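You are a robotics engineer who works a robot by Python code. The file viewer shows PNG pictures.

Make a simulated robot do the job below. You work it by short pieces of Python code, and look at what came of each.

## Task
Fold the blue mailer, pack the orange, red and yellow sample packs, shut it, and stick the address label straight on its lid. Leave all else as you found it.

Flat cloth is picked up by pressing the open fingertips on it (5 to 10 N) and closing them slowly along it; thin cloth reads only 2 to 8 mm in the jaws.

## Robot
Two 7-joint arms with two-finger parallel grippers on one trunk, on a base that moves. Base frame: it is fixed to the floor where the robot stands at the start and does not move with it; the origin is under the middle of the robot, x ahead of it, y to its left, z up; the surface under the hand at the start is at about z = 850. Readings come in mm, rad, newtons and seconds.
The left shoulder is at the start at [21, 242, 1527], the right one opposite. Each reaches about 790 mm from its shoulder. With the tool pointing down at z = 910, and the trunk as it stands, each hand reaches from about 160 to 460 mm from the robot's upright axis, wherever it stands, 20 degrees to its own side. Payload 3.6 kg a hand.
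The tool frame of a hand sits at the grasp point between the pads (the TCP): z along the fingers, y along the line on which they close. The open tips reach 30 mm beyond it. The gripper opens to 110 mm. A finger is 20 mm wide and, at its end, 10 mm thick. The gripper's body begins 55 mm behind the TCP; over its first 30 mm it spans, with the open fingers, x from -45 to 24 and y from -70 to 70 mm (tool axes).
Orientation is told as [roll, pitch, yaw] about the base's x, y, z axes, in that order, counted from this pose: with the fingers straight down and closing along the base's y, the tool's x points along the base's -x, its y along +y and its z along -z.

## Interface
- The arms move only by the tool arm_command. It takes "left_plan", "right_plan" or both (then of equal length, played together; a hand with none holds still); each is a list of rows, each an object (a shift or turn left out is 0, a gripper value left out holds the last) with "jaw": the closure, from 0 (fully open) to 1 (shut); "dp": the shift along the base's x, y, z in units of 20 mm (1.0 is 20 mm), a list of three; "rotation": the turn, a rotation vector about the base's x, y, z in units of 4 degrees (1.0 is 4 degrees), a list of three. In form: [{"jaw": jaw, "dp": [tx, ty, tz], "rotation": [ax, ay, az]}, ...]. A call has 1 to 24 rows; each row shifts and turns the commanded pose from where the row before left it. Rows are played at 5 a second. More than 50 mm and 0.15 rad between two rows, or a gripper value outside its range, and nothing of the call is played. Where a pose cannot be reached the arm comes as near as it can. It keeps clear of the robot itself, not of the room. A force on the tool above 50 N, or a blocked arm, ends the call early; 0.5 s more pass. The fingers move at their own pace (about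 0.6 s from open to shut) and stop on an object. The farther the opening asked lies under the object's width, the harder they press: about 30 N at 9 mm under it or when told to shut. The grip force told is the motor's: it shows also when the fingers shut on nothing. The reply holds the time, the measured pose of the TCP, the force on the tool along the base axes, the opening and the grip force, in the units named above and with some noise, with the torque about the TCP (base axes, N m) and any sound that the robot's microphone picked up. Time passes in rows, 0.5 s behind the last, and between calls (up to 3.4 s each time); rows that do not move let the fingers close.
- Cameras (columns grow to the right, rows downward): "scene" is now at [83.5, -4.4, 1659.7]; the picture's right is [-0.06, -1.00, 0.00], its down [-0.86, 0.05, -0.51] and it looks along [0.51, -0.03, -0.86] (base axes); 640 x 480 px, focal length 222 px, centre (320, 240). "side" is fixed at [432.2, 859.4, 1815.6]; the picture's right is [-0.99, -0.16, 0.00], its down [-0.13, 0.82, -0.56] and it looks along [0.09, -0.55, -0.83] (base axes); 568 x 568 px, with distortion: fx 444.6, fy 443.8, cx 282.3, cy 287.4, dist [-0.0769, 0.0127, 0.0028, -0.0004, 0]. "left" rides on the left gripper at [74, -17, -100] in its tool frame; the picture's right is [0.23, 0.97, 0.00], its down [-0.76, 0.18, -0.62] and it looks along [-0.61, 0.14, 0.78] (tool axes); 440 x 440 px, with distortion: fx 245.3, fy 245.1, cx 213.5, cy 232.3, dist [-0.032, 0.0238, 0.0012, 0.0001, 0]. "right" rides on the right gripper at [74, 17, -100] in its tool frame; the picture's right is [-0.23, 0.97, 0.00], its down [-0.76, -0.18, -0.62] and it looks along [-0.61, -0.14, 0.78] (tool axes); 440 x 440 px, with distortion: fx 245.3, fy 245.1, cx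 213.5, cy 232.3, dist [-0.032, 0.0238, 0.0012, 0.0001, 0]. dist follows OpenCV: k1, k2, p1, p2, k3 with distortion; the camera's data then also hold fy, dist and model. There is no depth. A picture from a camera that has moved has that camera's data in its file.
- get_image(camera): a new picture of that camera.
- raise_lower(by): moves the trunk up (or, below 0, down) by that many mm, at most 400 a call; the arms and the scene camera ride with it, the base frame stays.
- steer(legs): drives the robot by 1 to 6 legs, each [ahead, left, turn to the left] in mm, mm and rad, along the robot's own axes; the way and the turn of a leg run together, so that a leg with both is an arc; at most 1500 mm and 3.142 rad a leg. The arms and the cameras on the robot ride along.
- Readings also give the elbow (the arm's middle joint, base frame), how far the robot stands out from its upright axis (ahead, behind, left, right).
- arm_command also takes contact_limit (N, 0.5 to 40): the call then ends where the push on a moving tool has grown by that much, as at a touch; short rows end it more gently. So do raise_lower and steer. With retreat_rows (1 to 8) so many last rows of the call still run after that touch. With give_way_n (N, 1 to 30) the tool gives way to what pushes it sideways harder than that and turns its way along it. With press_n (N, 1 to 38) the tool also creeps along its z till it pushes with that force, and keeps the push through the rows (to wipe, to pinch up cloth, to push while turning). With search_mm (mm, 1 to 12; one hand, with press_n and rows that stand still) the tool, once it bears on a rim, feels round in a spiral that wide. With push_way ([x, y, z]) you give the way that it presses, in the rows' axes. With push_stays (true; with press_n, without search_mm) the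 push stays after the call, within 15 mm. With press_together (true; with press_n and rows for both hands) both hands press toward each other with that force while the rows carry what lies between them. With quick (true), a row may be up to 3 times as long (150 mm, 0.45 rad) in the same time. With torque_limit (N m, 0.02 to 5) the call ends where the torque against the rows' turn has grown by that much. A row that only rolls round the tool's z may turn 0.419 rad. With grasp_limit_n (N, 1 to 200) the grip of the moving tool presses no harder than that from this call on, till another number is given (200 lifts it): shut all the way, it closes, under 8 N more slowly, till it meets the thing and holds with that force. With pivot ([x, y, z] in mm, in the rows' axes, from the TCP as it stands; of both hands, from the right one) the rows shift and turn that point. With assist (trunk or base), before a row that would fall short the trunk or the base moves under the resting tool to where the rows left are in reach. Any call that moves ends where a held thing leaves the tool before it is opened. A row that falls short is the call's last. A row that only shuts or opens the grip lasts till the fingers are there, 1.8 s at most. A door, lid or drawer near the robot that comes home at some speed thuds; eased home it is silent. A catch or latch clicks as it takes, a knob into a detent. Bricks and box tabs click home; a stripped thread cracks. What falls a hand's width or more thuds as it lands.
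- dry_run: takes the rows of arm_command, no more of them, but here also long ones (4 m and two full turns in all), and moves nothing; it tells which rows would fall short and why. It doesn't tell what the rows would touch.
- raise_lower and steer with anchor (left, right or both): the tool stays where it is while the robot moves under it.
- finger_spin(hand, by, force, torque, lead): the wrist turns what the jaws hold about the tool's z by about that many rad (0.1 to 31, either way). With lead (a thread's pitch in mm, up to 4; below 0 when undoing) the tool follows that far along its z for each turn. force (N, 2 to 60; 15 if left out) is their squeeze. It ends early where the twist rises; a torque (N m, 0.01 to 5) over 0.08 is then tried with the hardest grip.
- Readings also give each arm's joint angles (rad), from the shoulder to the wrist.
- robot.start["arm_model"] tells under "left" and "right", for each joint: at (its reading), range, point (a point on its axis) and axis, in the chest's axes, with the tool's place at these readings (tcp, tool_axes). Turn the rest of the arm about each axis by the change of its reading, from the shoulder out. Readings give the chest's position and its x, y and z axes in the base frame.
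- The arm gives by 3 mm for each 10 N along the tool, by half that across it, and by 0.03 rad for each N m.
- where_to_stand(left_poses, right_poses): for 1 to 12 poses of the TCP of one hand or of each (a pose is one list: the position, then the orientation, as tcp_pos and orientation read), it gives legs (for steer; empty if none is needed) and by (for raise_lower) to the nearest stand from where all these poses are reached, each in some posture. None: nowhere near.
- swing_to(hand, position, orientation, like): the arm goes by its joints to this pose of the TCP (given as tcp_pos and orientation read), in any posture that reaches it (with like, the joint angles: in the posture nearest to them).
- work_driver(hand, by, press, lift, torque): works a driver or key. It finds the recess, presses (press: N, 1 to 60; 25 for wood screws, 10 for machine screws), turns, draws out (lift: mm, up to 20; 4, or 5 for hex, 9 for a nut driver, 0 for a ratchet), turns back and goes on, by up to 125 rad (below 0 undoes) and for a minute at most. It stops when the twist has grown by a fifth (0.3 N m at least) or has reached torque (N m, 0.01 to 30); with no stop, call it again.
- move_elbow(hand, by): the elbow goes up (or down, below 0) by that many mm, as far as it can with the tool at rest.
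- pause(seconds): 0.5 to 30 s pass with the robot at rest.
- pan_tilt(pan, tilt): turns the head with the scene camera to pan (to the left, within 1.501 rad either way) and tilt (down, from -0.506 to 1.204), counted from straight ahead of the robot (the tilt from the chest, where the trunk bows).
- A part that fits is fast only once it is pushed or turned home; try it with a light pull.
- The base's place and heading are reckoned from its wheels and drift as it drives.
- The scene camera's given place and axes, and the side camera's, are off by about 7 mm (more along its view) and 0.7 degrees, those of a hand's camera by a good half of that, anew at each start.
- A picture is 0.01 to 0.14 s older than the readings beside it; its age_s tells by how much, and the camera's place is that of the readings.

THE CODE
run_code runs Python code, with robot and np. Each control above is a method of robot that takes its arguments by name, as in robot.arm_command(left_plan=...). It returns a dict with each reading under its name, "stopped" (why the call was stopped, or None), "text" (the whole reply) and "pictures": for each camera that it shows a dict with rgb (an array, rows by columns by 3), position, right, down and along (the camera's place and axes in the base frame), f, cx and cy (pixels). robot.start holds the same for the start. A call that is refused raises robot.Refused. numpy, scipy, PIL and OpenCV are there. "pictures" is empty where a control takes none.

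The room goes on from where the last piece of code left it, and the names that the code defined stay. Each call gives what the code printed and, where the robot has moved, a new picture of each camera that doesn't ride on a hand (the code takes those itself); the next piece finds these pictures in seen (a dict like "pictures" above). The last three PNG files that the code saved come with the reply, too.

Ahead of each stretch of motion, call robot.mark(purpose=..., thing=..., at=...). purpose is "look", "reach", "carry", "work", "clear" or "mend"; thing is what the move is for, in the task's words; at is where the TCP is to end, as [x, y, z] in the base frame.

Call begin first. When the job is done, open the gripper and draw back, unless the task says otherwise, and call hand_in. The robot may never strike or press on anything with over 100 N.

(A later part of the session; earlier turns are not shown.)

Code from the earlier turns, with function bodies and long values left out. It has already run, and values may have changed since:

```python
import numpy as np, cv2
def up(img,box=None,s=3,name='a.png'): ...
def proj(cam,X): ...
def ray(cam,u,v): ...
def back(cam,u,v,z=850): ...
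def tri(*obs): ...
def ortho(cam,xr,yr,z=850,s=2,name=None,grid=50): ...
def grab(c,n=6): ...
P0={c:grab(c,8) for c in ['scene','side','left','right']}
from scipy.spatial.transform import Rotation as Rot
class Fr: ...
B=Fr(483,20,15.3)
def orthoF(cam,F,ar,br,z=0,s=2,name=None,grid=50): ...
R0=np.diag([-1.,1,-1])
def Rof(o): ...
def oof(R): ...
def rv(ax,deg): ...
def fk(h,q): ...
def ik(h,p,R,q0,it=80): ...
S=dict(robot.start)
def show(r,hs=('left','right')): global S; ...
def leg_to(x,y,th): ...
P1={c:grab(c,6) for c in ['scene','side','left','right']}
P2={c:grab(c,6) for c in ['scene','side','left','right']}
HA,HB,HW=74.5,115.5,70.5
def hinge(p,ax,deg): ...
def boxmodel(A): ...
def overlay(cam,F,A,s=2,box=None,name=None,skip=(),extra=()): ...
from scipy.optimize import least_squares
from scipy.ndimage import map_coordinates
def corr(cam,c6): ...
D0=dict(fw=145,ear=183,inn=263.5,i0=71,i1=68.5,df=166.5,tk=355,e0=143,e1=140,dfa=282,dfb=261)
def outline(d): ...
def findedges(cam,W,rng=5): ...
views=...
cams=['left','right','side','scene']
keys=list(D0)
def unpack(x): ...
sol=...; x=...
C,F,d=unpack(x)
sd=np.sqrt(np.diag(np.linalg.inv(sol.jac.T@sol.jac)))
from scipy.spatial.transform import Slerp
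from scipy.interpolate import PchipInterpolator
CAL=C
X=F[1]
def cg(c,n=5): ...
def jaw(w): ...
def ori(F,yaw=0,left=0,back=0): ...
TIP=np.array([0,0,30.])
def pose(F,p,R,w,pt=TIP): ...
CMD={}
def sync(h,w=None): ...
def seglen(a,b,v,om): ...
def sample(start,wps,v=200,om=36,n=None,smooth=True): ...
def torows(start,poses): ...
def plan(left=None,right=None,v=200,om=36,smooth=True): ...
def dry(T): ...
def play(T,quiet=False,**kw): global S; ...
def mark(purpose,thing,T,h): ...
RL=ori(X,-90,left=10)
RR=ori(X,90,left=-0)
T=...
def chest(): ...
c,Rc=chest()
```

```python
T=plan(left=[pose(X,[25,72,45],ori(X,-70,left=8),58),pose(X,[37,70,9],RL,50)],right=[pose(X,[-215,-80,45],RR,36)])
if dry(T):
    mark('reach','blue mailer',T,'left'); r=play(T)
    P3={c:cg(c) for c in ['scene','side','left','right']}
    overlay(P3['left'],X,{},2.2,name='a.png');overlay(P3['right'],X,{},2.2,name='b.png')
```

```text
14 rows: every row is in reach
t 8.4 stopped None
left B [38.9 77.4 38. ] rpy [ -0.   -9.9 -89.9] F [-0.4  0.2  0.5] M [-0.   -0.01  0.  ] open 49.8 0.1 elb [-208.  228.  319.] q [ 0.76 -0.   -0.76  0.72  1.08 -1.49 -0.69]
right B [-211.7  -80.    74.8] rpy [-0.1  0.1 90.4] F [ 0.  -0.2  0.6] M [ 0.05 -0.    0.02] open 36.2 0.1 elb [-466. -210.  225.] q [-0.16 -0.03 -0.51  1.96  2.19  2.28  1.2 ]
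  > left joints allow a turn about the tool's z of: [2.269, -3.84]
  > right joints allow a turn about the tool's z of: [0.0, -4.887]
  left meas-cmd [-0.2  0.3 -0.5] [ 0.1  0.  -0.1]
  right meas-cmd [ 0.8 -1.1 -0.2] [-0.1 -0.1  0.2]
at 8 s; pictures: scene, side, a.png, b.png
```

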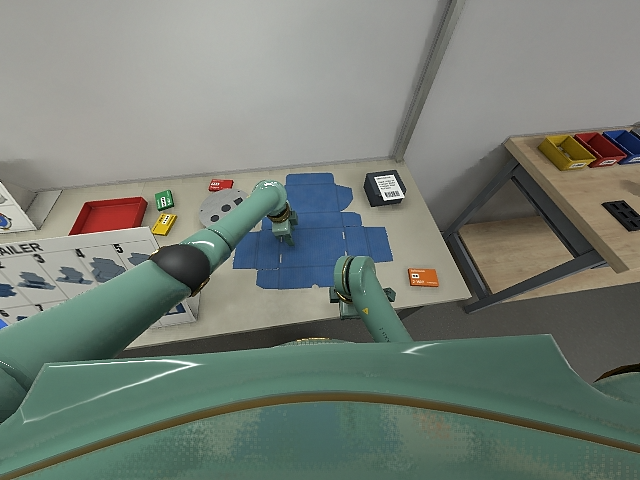

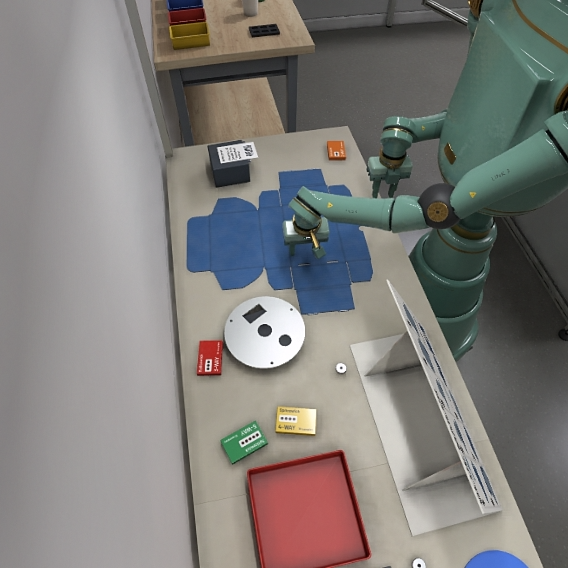

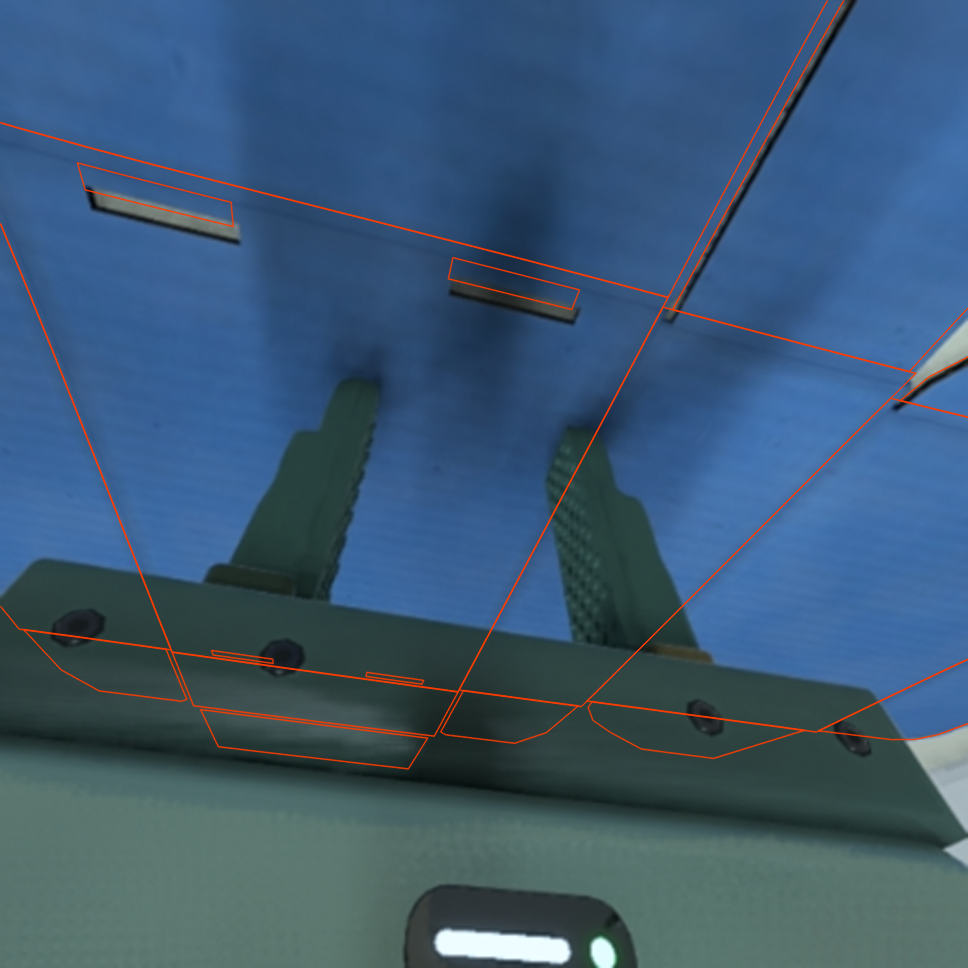

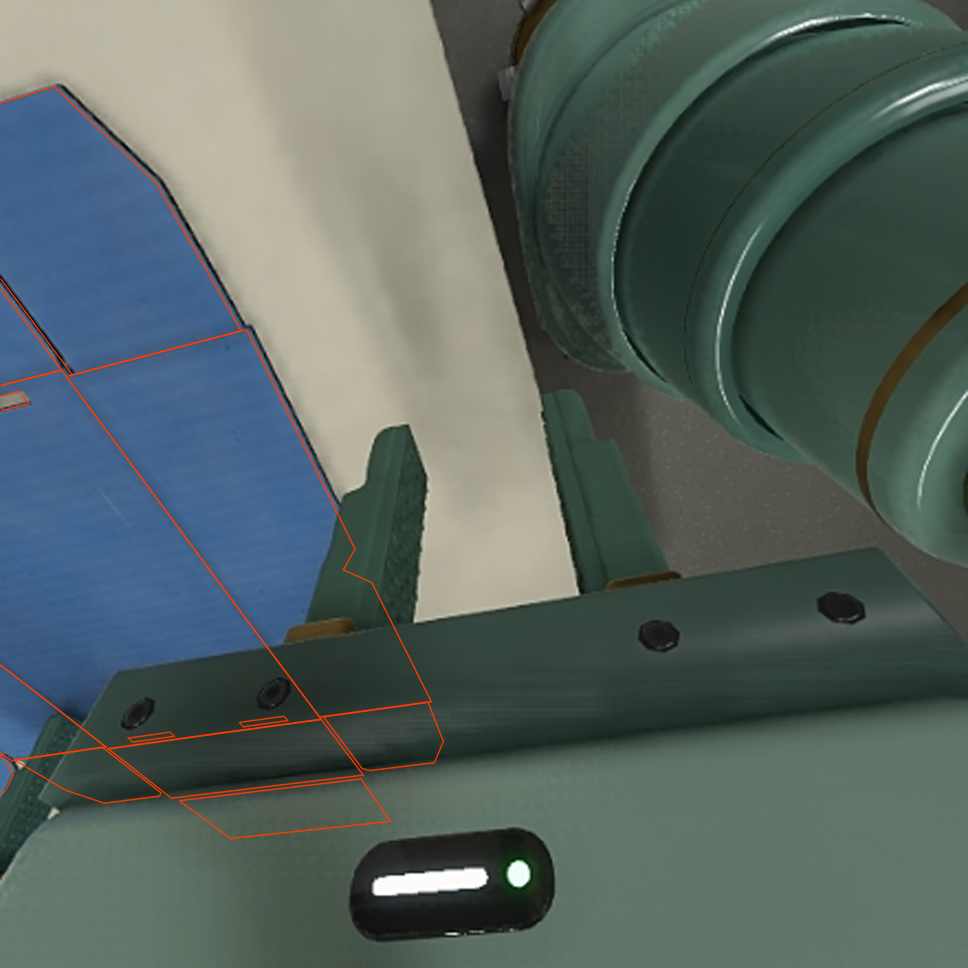

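```python
p,R,w=CMD['left']
T={'left':[(p+[0,0,-dz],R,w) for dz in (3,6,8,9.5,11,12.5,14)]}
mark('reach','blue mailer',T,'left'); r=play(T,contact_limit=8)
def lowest(h,r=None):
    r=r or S;R=Rof(r[h+'_orientation']);p=np.array(r[h+'_tcp_pos']);w=r[h+'_opening']/2
    pts=np.array([[sx*10,sy*(w+t),30] for sx in(-1,1) for sy in(-1,1) for t in (0,6)])
    return (pts@R.T+p)[:,2].min()
print(lowest('left'))
P4={c:cg(c) for c in ['left']}
up(P3['left']['rgb'],(20,60,300,240),5,'a.png');up(P3['right']['rgb'],(0,20,300,240),4.5,'b.png')
```

```text
t 9.8 stopped stopped in row 4 (left hand): the force on the tool changed by as much as was asked; the commanded pose now lies on the row's line, as far along as the tool got
left B [41.  74.9 34.1] rpy [  0.1  -9.9 -89.8] F [0.6 0.8 2.2] M [-0.   -0.01 -0.01] open 49.7 0.1 elb [-208.  222.  322.] q [ 0.77 -0.02 -0.76  0.68  1.08 -1.46 -0.71]
right B [-211.8  -79.8   75. ] rpy [-0.1  0.1 90.2] F [ 0.4  0.3 -0.6] M [ 0.04 -0.01  0.01] open 36.2 0.0 elb [-466. -210.  225.] q [-0.16 -0.03 -0.51  1.96  2.19  2.28  1.2 ]
  > left joints allow a turn about the tool's z of: [2.269, -4.014]
  > stopped in row 4 (left hand): the force on the tool changed by as much as was asked; the commanded pose now lies on the row's line, as far along as the tool got
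  left meas-cmd [0. 0. 0.] [0. 0. 0.]
852.7704048464983
at 10 s; pictures: scene, side, a.png, b.png
```

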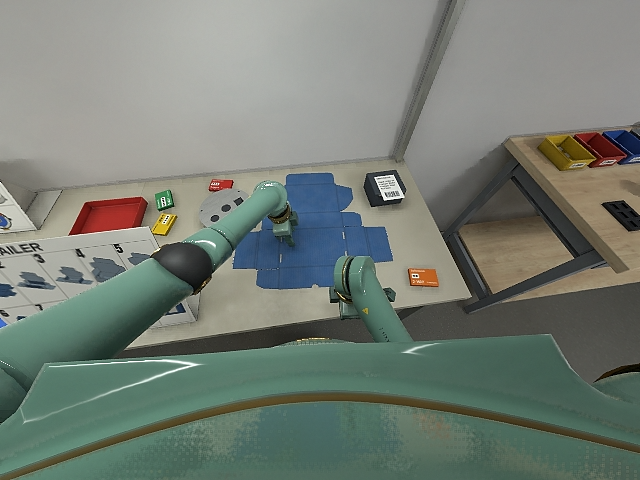

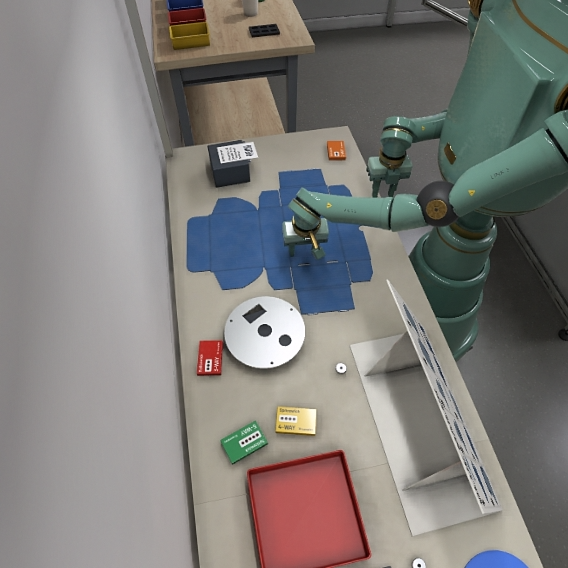

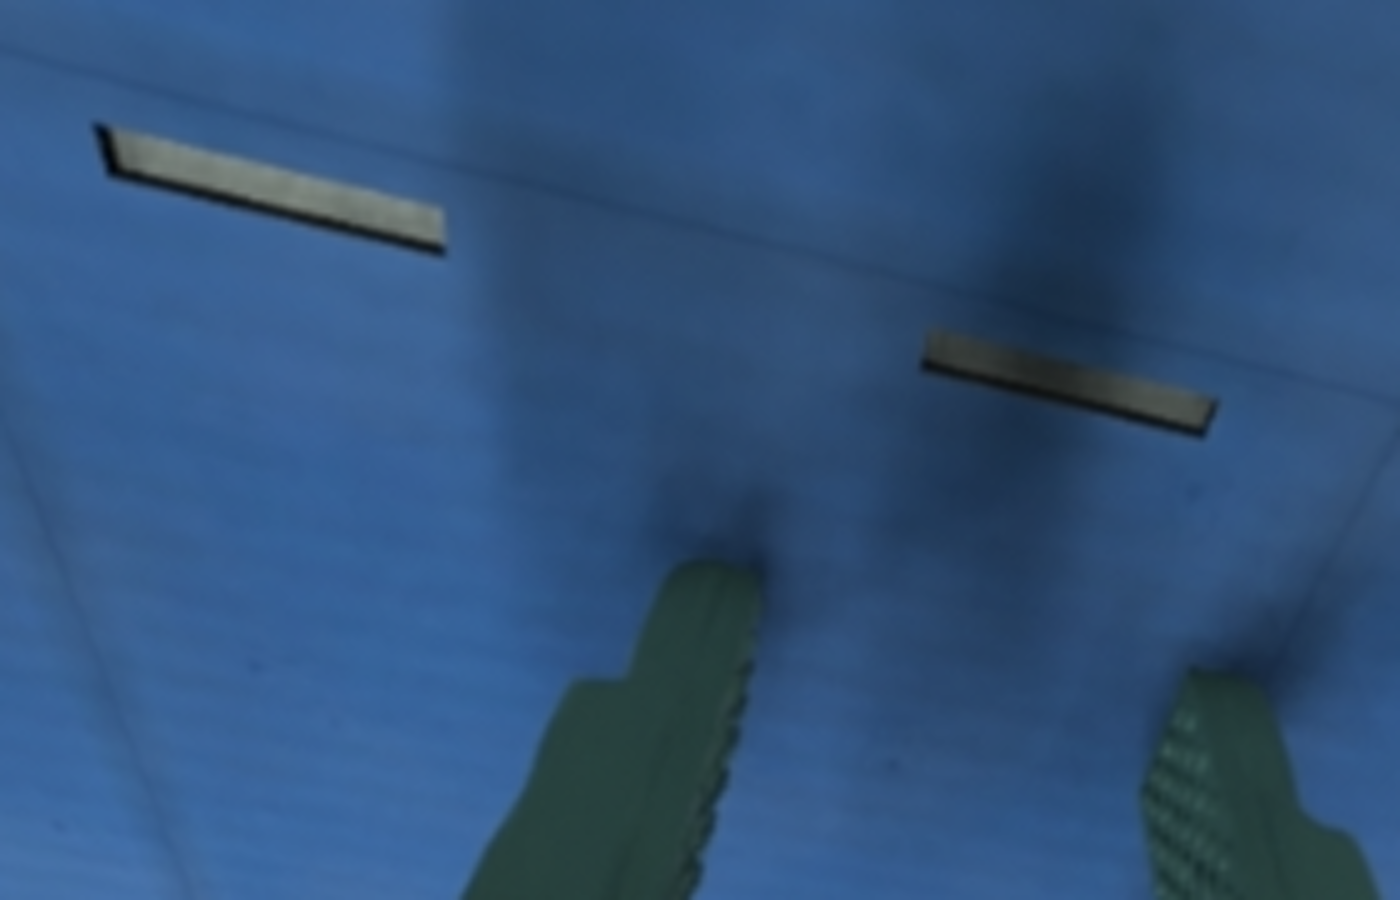

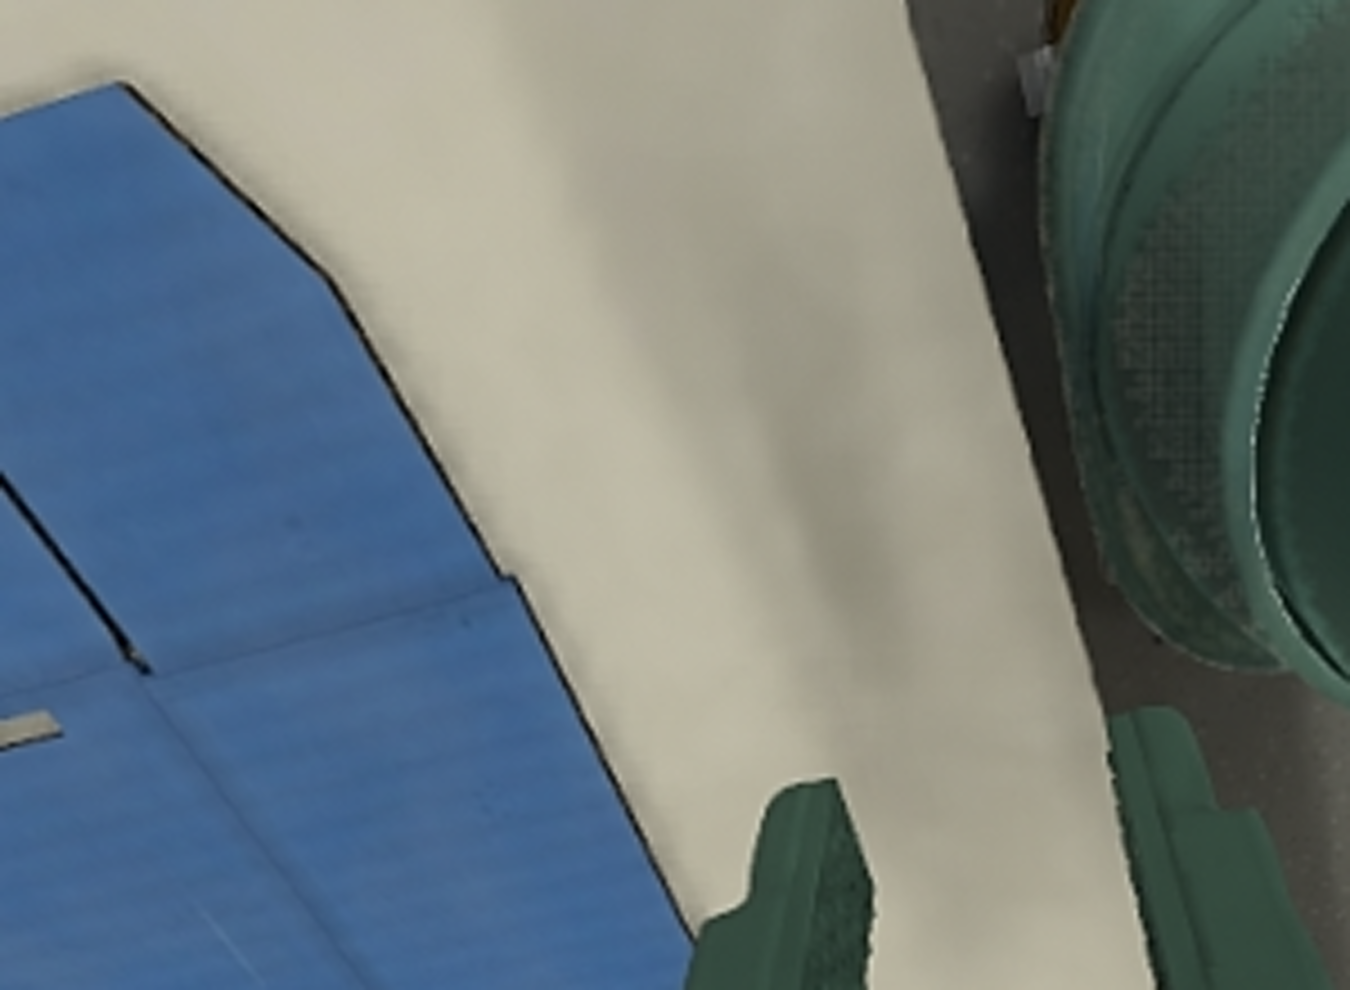

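```python
def px(u,v,s,o=(0,0)): return ((u+0.5)/s-0.5+o[0],(v+0.5)/s-0.5+o[1])
def toolcam(h,c6):
    sy=1 if h=='right' else -1
    raw=P0[h];R=Rof(robot.start[h+'_orientation'])
    cam=dict(raw);cam['position']=np.array([74,17.*sy,-100])
    for k in('right','down','along'): cam[k]=raw[k]@R
    return corr(cam,c6)
fing=[('left',49.8,-1,10,px(762,566,5,(20,60))),('left',49.8,1,10,px(1190,668,5,(20,60))),('left',49.8,1,-10,px(1140,795,5,(20,60))),
('left',109.8,-1,10,(118,163)),('left',109.8,-1,-10,(118,192)),('left',109.8,1,10,(303.6,204)),('left',109.8,1,-10,(290.2,227.2)),
('right',36.2,-1,10,px(835,778,4.5,(0,20))),('right',36.2,-1,-10,px(874,885,4.5,(0,20))),('right',36.2,1,10,px(1110,716,4.5,(0,20))),
('right',110,-1,10,px(328,514,2.5)),('right',110,-1,-10,px(357,570,2.5)),('right',110,1,10,px(770,414,2.5)),('right',110,1,-10,px(771,484,2.5))]
slots=[((-1,1,1),(94,122)),((-1,0,1),(443,208)),((-1,1,0),(108,178)),((-1,0,0),(445,256)),((1,0,1),(930,328)),((1,1,1),(1218,400)),((1,0,0),(921,371)),((1,1,0),(1205,438))]
P3r={c:P3[c]['raw'] for c in P3}
views2=views+[(P3r,'right',1),(P3r,'scene',1),(P3r,'left',1)]
xx=np.r_[x,0,0,0,24,54,107,112];nk=len(keys)
def unp(xx): return unpack(xx[:31+nk])
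for it,rng in enumerate((3,2,2)):
    C,F,d=unp(xx);obs=[findedges(corr(Pv[c],C[c]),F[k].w(outline(d)),rng) for Pv,c,k in views2]
    def res(xx,det=False):
        C,F,d=unp(xx);O=outline(d);r=[];e=xx[31+nk:]
        for (Pv,c,k),o in zip(views2,obs):
            if len(o)==0: continue
            uv=proj(corr(Pv[c],C[c]),F[k].w(O[o[:,0].astype(int),o[:,1].astype(int)]))
            r.append(((uv-o[:,2:4])*o[:,4:6]).sum(1)/(0.9 if c in('left','right') else 1.2))
        for c in cams: r.append(C[c]/(np.array([2.5]*3+[0.3]*3)*(1 if c in('left','right') else 1.8)))
        r.append(xx[27:30]/[2,2,0.2]);r.append([(xx[30]-851.2)/0.3]);r.append(xx[31:31+nk]/3)
        TC={h:toolcam(h,C[h]) for h in('left','right')}
        rf=[(proj(TC[h],[sx+np.sign(sx)*e[2],sy*(w/2+e[0]),30+e[1]])-uv)/0.8 for h,w,sy,sx,uv in fing]
        cl=corr(P3r['left'],C['left'])
        rs=[(proj(cl,F[1].w([sa*e[3+ia],e[5+ib],1.6]))-px(*uv,5,(20,60)))/0.8 for (sa,ia,ib),uv in slots]
        if det: print(np.round(np.array(rf).ravel(),1),np.round(np.array(rs).ravel(),1))
        r+=rf+rs+[e[:3]/0.7,(e[3:]-np.array([24,54,107,112])*0.993)/0.8]
        return np.concatenate(r)
    sol=least_squares(res,xx,loss='soft_l1');xx=sol.x
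res(xx,True);C,F,d=unp(xx)
np.set_printoptions(suppress=True,linewidth=200)
print({c:np.round(v,2) for c,v in C.items()},np.round(xx[24:31],2),{k:round(float(v),1) for k,v in d.items()},np.round(xx[31+nk:],1))
print(np.round(np.sqrt(np.diag(np.linalg.inv(sol.jac.T@sol.jac))),2))
CAL=C;X=F[1];print(B.l(X.o),X.deg)
cr=corr(P3r['right'],C['right'])
for uv in [(905,0),(1020,410),(1105,700),(1150,960)]: print('table edge',X.l(back(cr,*px(*uv,4.5,(0,20)),851.2)).round(1))
overlay(corr(P3r['left'],C['left']),X,{},2.2,name='a.png');overlay(corr(P4['left']['raw'],C['left']),X,{},2.2,name='b.png')
```

```text
[ 0.1  1.6  0.3 -0.6  0.2 -0.8  0.1 -0.7  0.1  0.   0.1 -1.4  0.6 -0.7
 -0.1  0.  -0.2  0.9 -1.3  0.8 -0.5 -0.8 -0.1 -0.2 -0.   0.6 -0.3  0.6] [-0.1  0.1 -0.4  0.2  0.3 -0.4  0.1  0.3  0.  -0.   0.2 -0.  -0.  -0.1
 -0.6  0.3]
{'left': array([ 0.  , -1.  ,  0.16, -0.23,  0.16, -0.38]), 'right': array([-3.11,  1.  , -6.89,  0.43,  0.01,  0.59]), 'side': array([ 0.26, -7.37,  9.15, -0.24, -0.11,  0.02]), 'scene': array([ 0.85, -3.26,  3.42, -0.09,  0.39, -0.52])} [484.34  21.5   15.68   0.74  -1.15  -0.21 851.09] {'fw': 144.5, 'ear': 182.1, 'inn': 262.3, 'i0': 71.3, 'i1': 68.6, 'df': 165.9, 'tk': 353.9, 'e0': 142.5, 'e1': 139.7, 'dfa': 282.7, 'dfb': 260.6} [  0.8  -0.4  -0.5  23.7  54.2 106.9 111.5]
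[0.29 0.4  0.46 0.07 0.08 0.07 0.33 0.48 0.46 0.09 0.09 0.07 3.49 3.97 3.27 0.19 0.16 0.15 2.87 2.05 1.29 0.14 0.19 0.11 0.3  0.37 0.09 0.2  0.21 0.05 0.31 0.22 0.19 0.25 0.24 0.25 0.39 0.87 0.25
 0.25 0.98 0.94 0.2  0.55 0.19 0.2  0.25 0.43 0.41]
[ 2.10183488 -0.20580298  1.0942935 ] 15.466001094050904
table edge [-225.4 -166.7    0.1]
table edge [-229.9 -117.     0.1]
table edge [-234.9  -67.1    0.1]
table edge [-234.9   -6.7    0.1]
at 10 s; pictures: a.png, b.png
```

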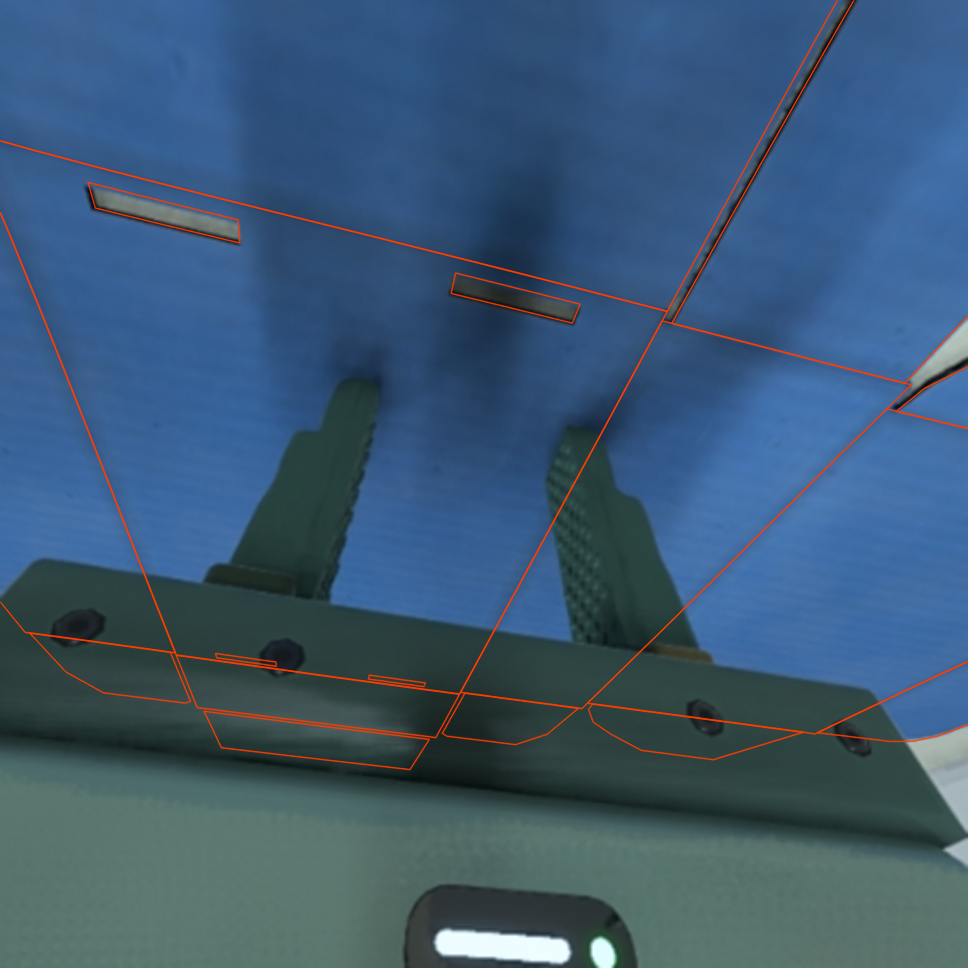

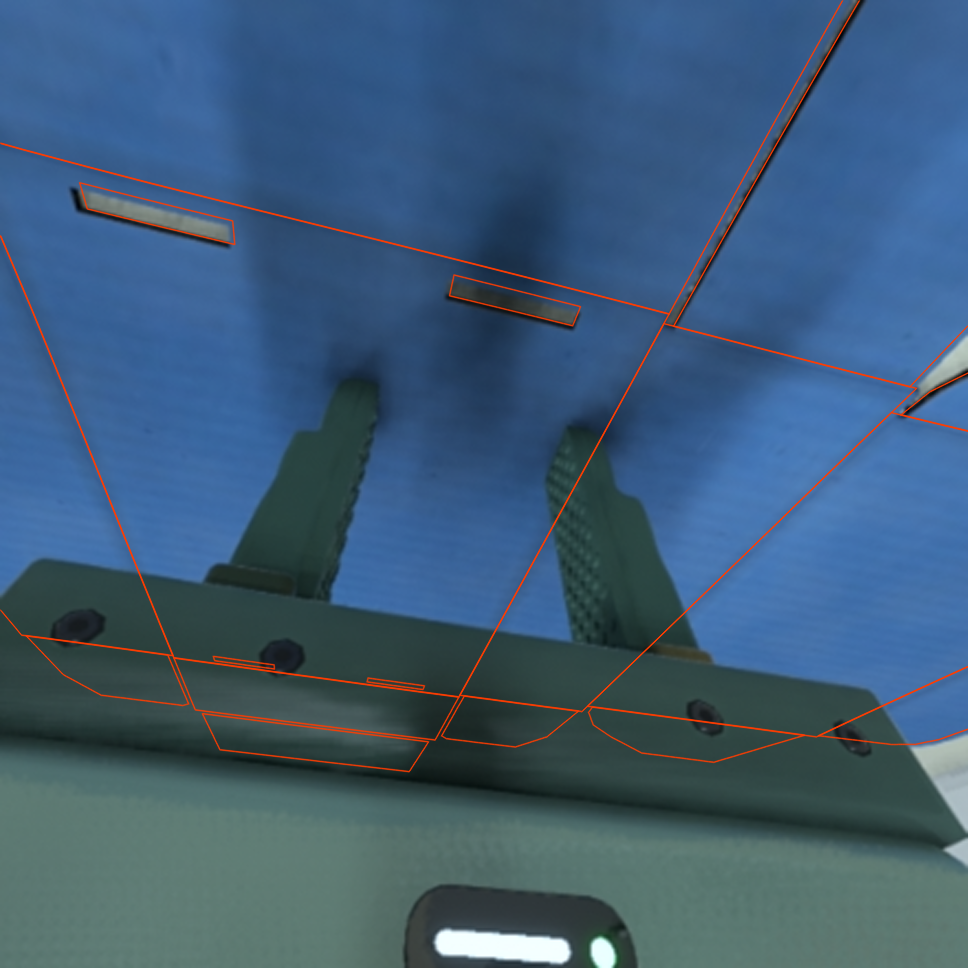

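```python
p,R,w=CMD['left']
T=plan(left=[(p+X.R@[-100,12,0],R,w)],v=70)
T['left']=[CMD['left']]*2+T['left']
mark('carry','blue mailer',T,'left'); r=play(T,press_n=14,push_way=[0,0,-1],push_stays=True)
print(lowest('left'))
P5={c:cg(c) for c in ['scene','side','left','right']}
X1=Fr(*X.w([-100,12,0])[:2],X.deg,X.o[2])
overlay(P5['left'],X1,{},2.2,name='a.png');overlay(P5['right'],X1,{},2.2,name='b.png')
```

```text
t 12.5 stopped None
left B [-56.7  87.5  34.8] rpy [  0.3  -9.9 -90. ] F [ 5.3 -0.3 13.9] M [-0.    0.07 -0.01] open 49.0 0.0 elb [-289.  291.  263.] q [ 0.45  0.2  -0.78  1.34  1.08 -1.69 -0.39]
right B [-211.7  -80.    75. ] rpy [-0.1  0.1 90.2] F [-0.4  0.2 -0.5] M [ 0.    0.05 -0.01] open 36.2 0.1 elb [-466. -210.  225.] q [-0.16 -0.03 -0.5   1.96  2.19  2.28  1.2 ]
  > left joints allow a turn about the tool's z of: [2.793, -2.269]
  left meas-cmd [2.3 0.8 0.7] [-0.1 -0.2 -0.1]
853.346697758578
at 12 s; pictures: scene, side, a.png, b.png
```

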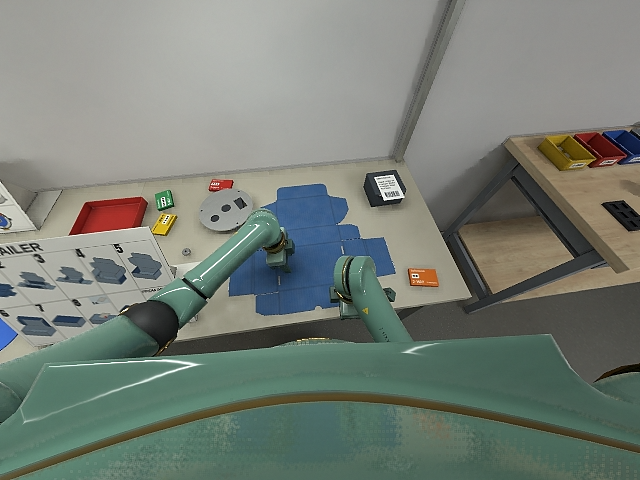

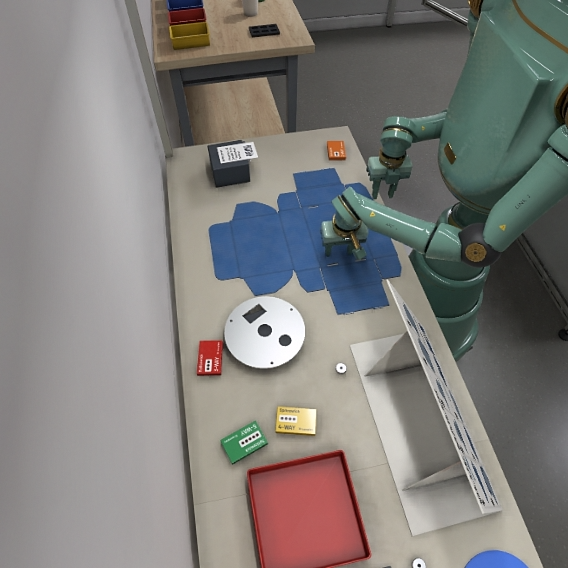

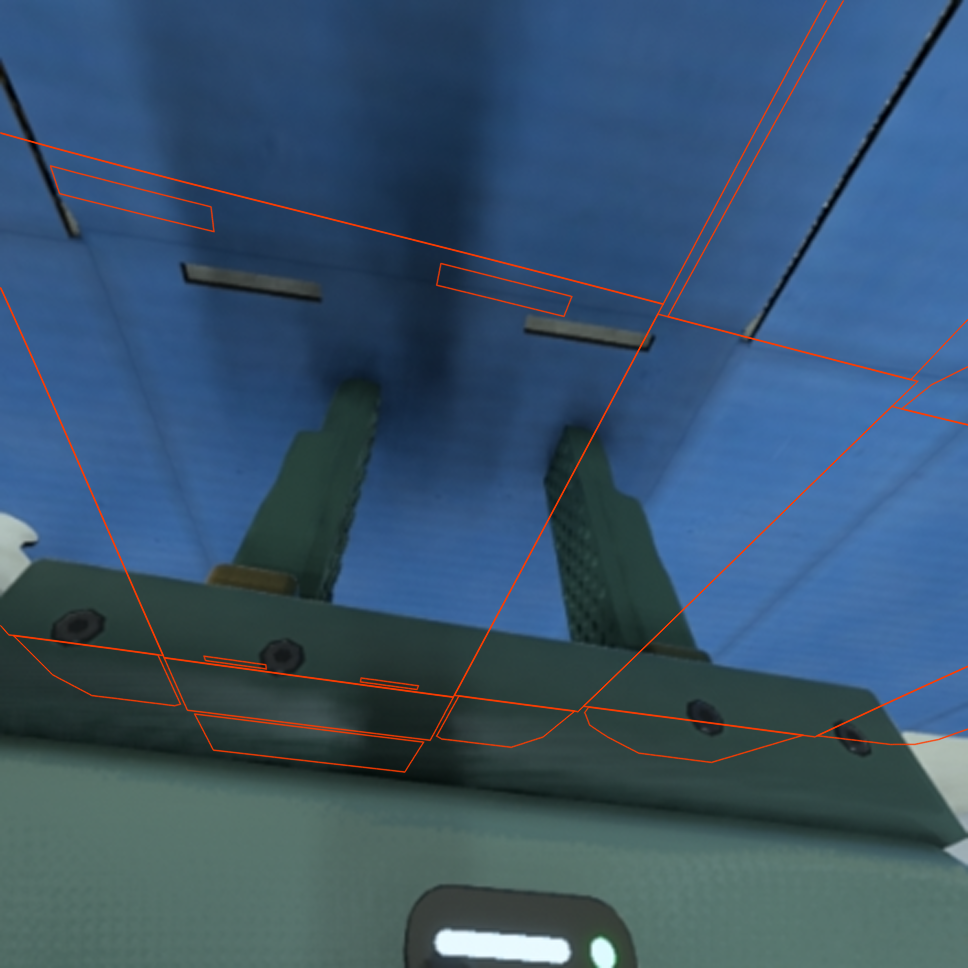

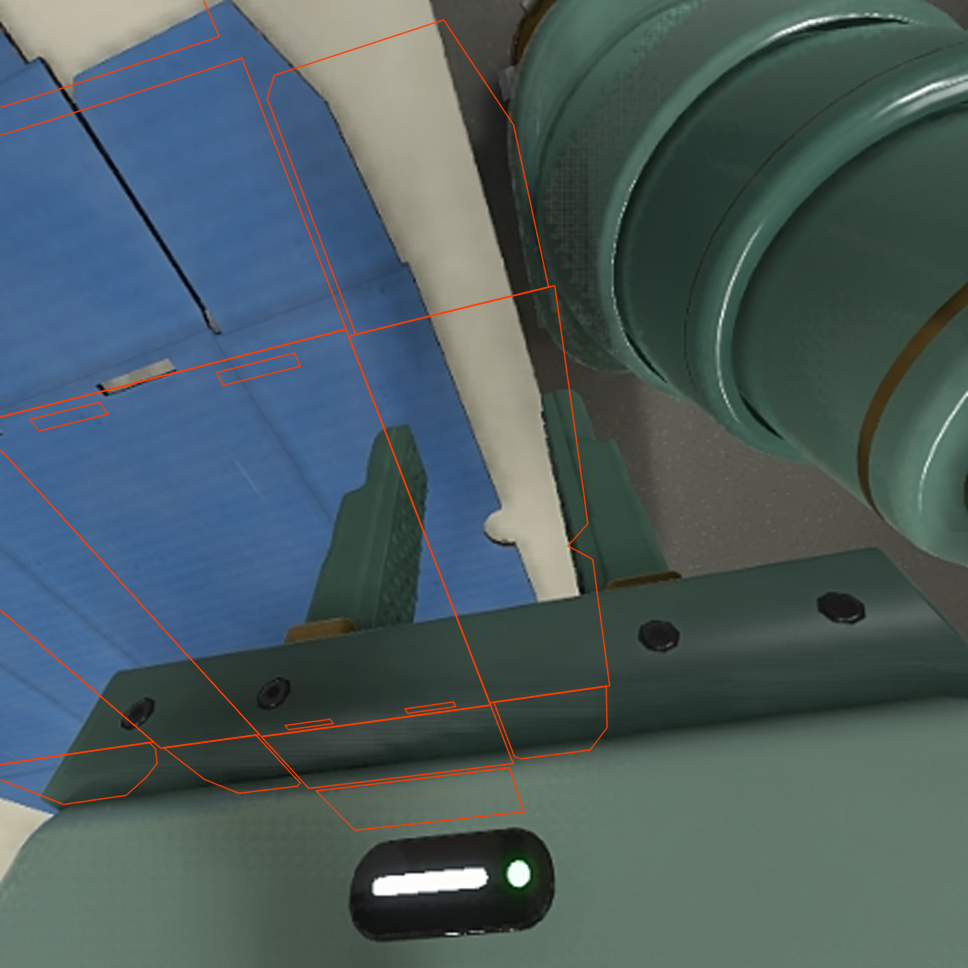

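```python
DD=d
def fitflat(Pv,F0,cs=('side','scene','right','left'),rngs=(9,5,2,2),sel=None):
    z=np.array([*F0.o[:2],F0.deg]);O=outline(DD)
    if sel is not None: O=O[sel(O.mean(1))]
    for rng in rngs:
        Fz=Fr(*z,F0.o[2]);obs={c:findedges(Pv[c],Fz.w(O),rng) for c in cs}
        def res(z):
            Fz=Fr(*z,F0.o[2]);r=[]
            for c,o in obs.items():
                if len(o): r.append(((proj(Pv[c],Fz.w(O[o[:,0].astype(int),o[:,1].astype(int)]))-o[:,2:4])*o[:,4:6]).sum(1))
            return np.concatenate(r)
        s=least_squares(res,z,loss='soft_l1',f_scale=0.7);z=s.x
    print({c:len(o) for c,o in obs.items()},np.sqrt(np.mean(s.fun**2)).round(2));return Fr(*z,F0.o[2])
X1=fitflat(P5,Fr(*X.w([-66,9,0])[:2],X.deg+6,X.o[2]),cs=('side','scene'))
X1=fitflat(P5,X1,rngs=(6,3,2))
print(B.l(X1.o),X1.deg)
print('left tip',X1.l(np.array(S['left_tcp_pos'])+Rof(S['left_orientation'])@TIP))
for q in [(-225.4,-166.7,0),(-234.9,-67.1,0)]: print('edge',X1.l(X.w(q)))
overlay(P5['left'],X1,{},2.2,name='a.png');overlay(P5['right'],X1,{},2.2,name='b.png');overlay(P5['side'],X1,{},4,(180,130,440,350),name='c.png')
```

```text
{'side': 183, 'scene': 124} 0.24
{'side': 183, 'scene': 125, 'right': 28, 'left': 0} 0.26
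[-65.54413019   5.74421144   1.0942935 ] 20.693153827224215
left tip [16.1544115  75.37681317  4.15405488]
edge [-172.86248918 -157.7534664     0.        ]
edge [-173.24897125  -57.7021764     0.        ]
at 12 s; pictures: a.png, b.png, c.png
```

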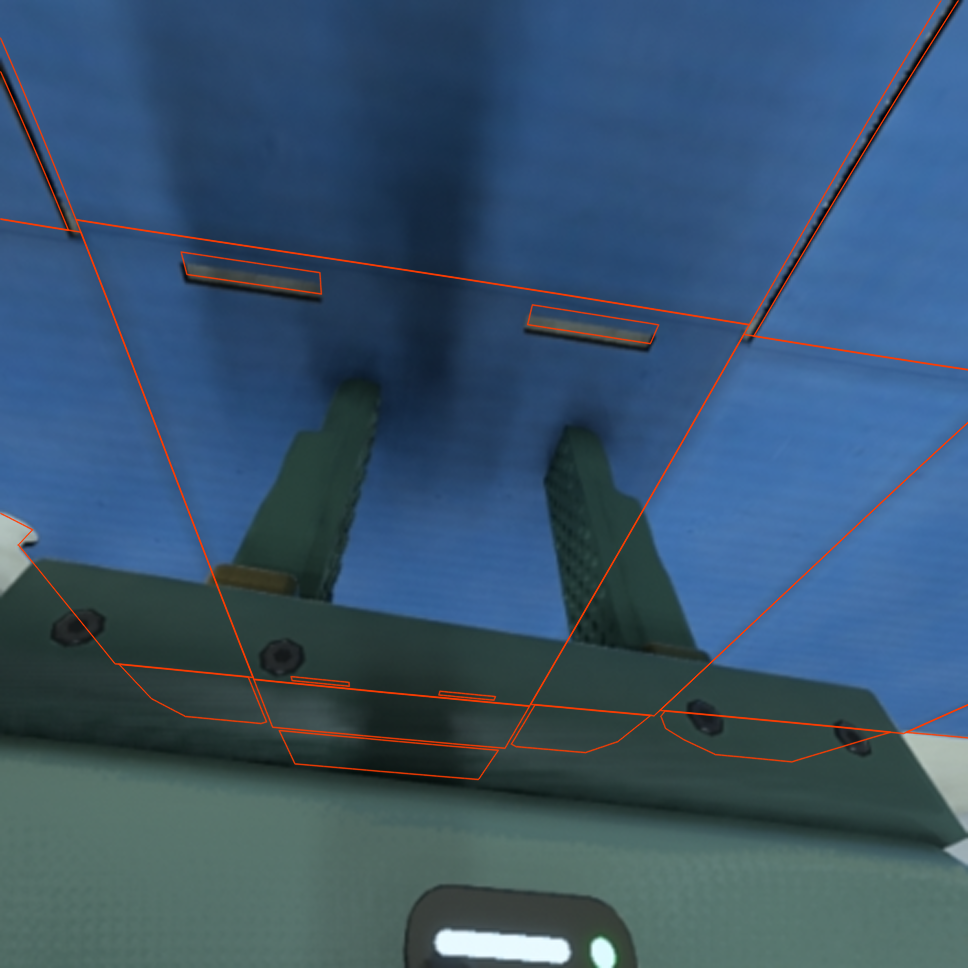

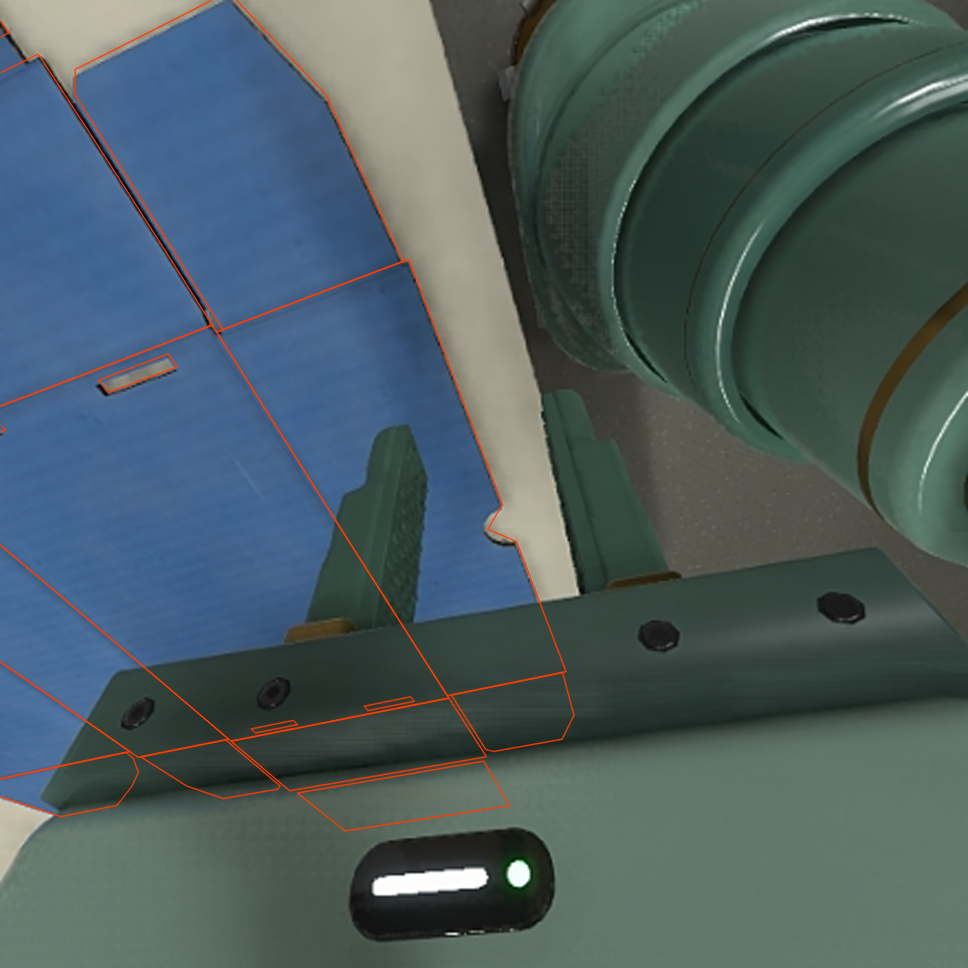

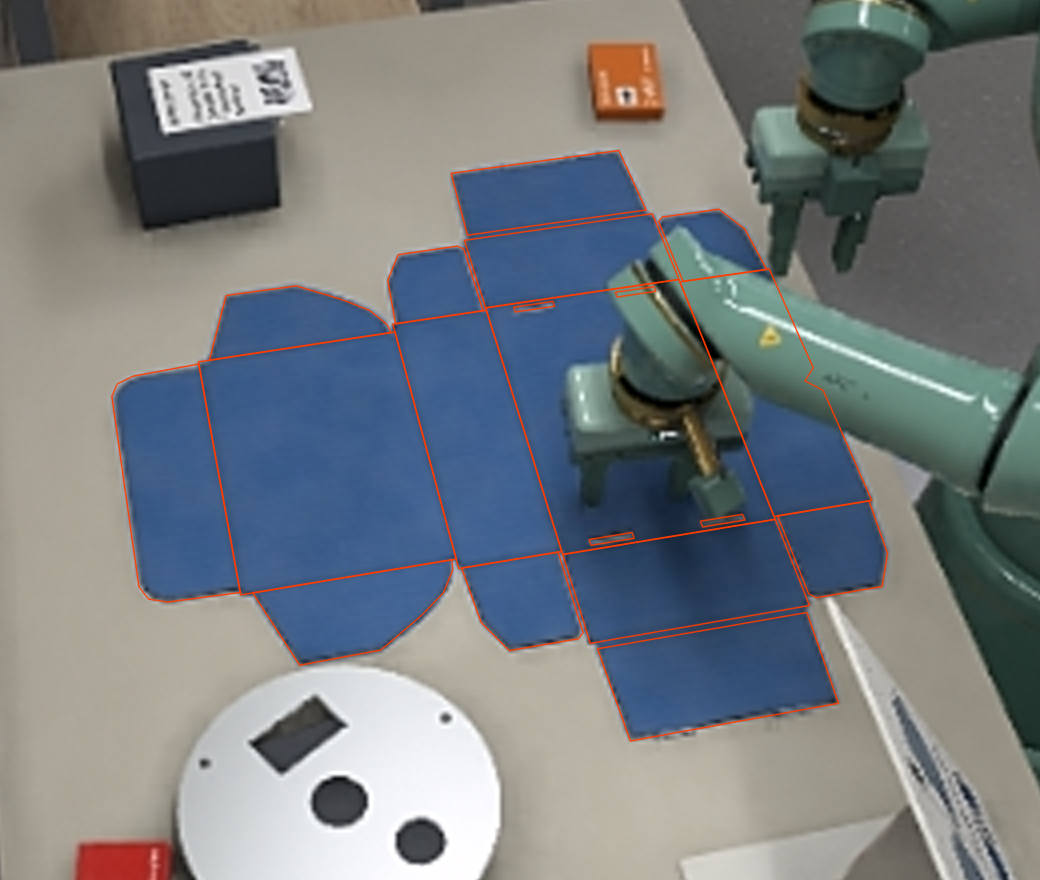

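```python
X=X1
W=60; RR=ori(X,90,back=3); PT=[0,W/2,30]; bF=-45
def tipl(h,pt,r=None):
    r=r or S;return X.l(np.array(r[h+'_tcp_pos'])+Rof(r[h+'_orientation'])@np.array(pt,float))
def ploc(h,pt): return X.l(CMD[h][0]+CMD[h][1]@np.array(pt,float))
# check the whole fold beforehand
def arcpt(th,r,a0=-HA,sg=-1): return a0+sg*r*np.cos(np.radians(th)),0.8+r*np.sin(np.radians(th))
wps=[pose(X,[-149,bF,4],RR,W,PT)]+[pose(X,[arcpt(t,69)[0],bF,arcpt(t,69)[1]],RR,W,PT) for t in (0,30,60)]+[pose(X,[arcpt(t,55)[0],bF-15,arcpt(t,55)[1]],ori(X,90,left=-10),W,PT) for t in (90,135)]
dry(plan(right=wps))
T=plan(right=[pose(X,[-151,bF-4,14],RR,W,PT),pose(X,[-149,bF,3.5],RR,W,PT)],v=90)
if dry(T):
    mark('reach','blue mailer',T,'right'); r=play(T)
    p,R,w=CMD['right']
    r=play({'right':[(p+[0,0,-dz],R,w) for dz in (1.5,2.7,3.7,4.7,5.7,6.7)]},contact_limit=3)
    print(tipl('right',PT),lowest('right'))
    c=cg('right');overlay(c,X,{},4,(100,80,360,300),name='a.png')
```

```text
7 rows: every row is in reach
5 rows: every row is in reach
t 13.9 stopped None
left B [-57.7  87.1  33.4] rpy [  0.2  -9.9 -90. ] F [ 3.4  0.6 13.2] M [0.08 0.1  0.04] open 49.0 0.1 elb [-292.  294.  261.] q [ 0.45  0.2  -0.78  1.34  1.08 -1.69 -0.39]
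right B [-181.3  -48.7   36.7] rpy [-2.9  0.2 95.5] F [0.2 0.  0.9] M [-0.   -0.01  0.01] open 60.3 0.3 elb [-435. -205.  222.] q [-0.05 -0.04 -0.57  1.73  2.37  2.01  1.37]
  > right joints allow a turn about the tool's z of: [0.0, -4.887]
  right meas-cmd [0.1 1.7 0.6] [-0.2  0.1  0.1]
t 15.8 stopped stopped in row 6 (right hand): the force on the tool changed by as much as was asked; the commanded pose now lies on the row's line, as far along as the tool got
left B [-57.7  87.1  33.4] rpy [  0.2  -9.9 -90. ] F [ 4.3 -0.2 14.1] M [0.09 0.09 0.03] open 49.0 0.0 elb [-288.  290.  260.] q [ 0.45  0.2  -0.78  1.34  1.08 -1.7  -0.39]
right B [-180.6  -48.6   31.7] rpy [-2.8  0.1 95.3] F [-0.7 -0.   0.4] M [0.02 0.01 0.02] open 59.9 0.0 elb [-433. -206.  225.] q [-0.04 -0.03 -0.58  1.71  2.4   1.99  1.39]
  > right joints allow a turn about the tool's z of: [0.0, -4.887]
  > stopped in row 6 (right hand): the force on the tool changed by as much as was asked; the commanded pose now lies on the row's line, as far along as the tool got
  right meas-cmd [0. 0. 0.] [0. 0. 0.]
[-148.19222388  -43.2539062    -0.79917153] 849.9996317659162
at 16 s; pictures: scene, side, a.png
```

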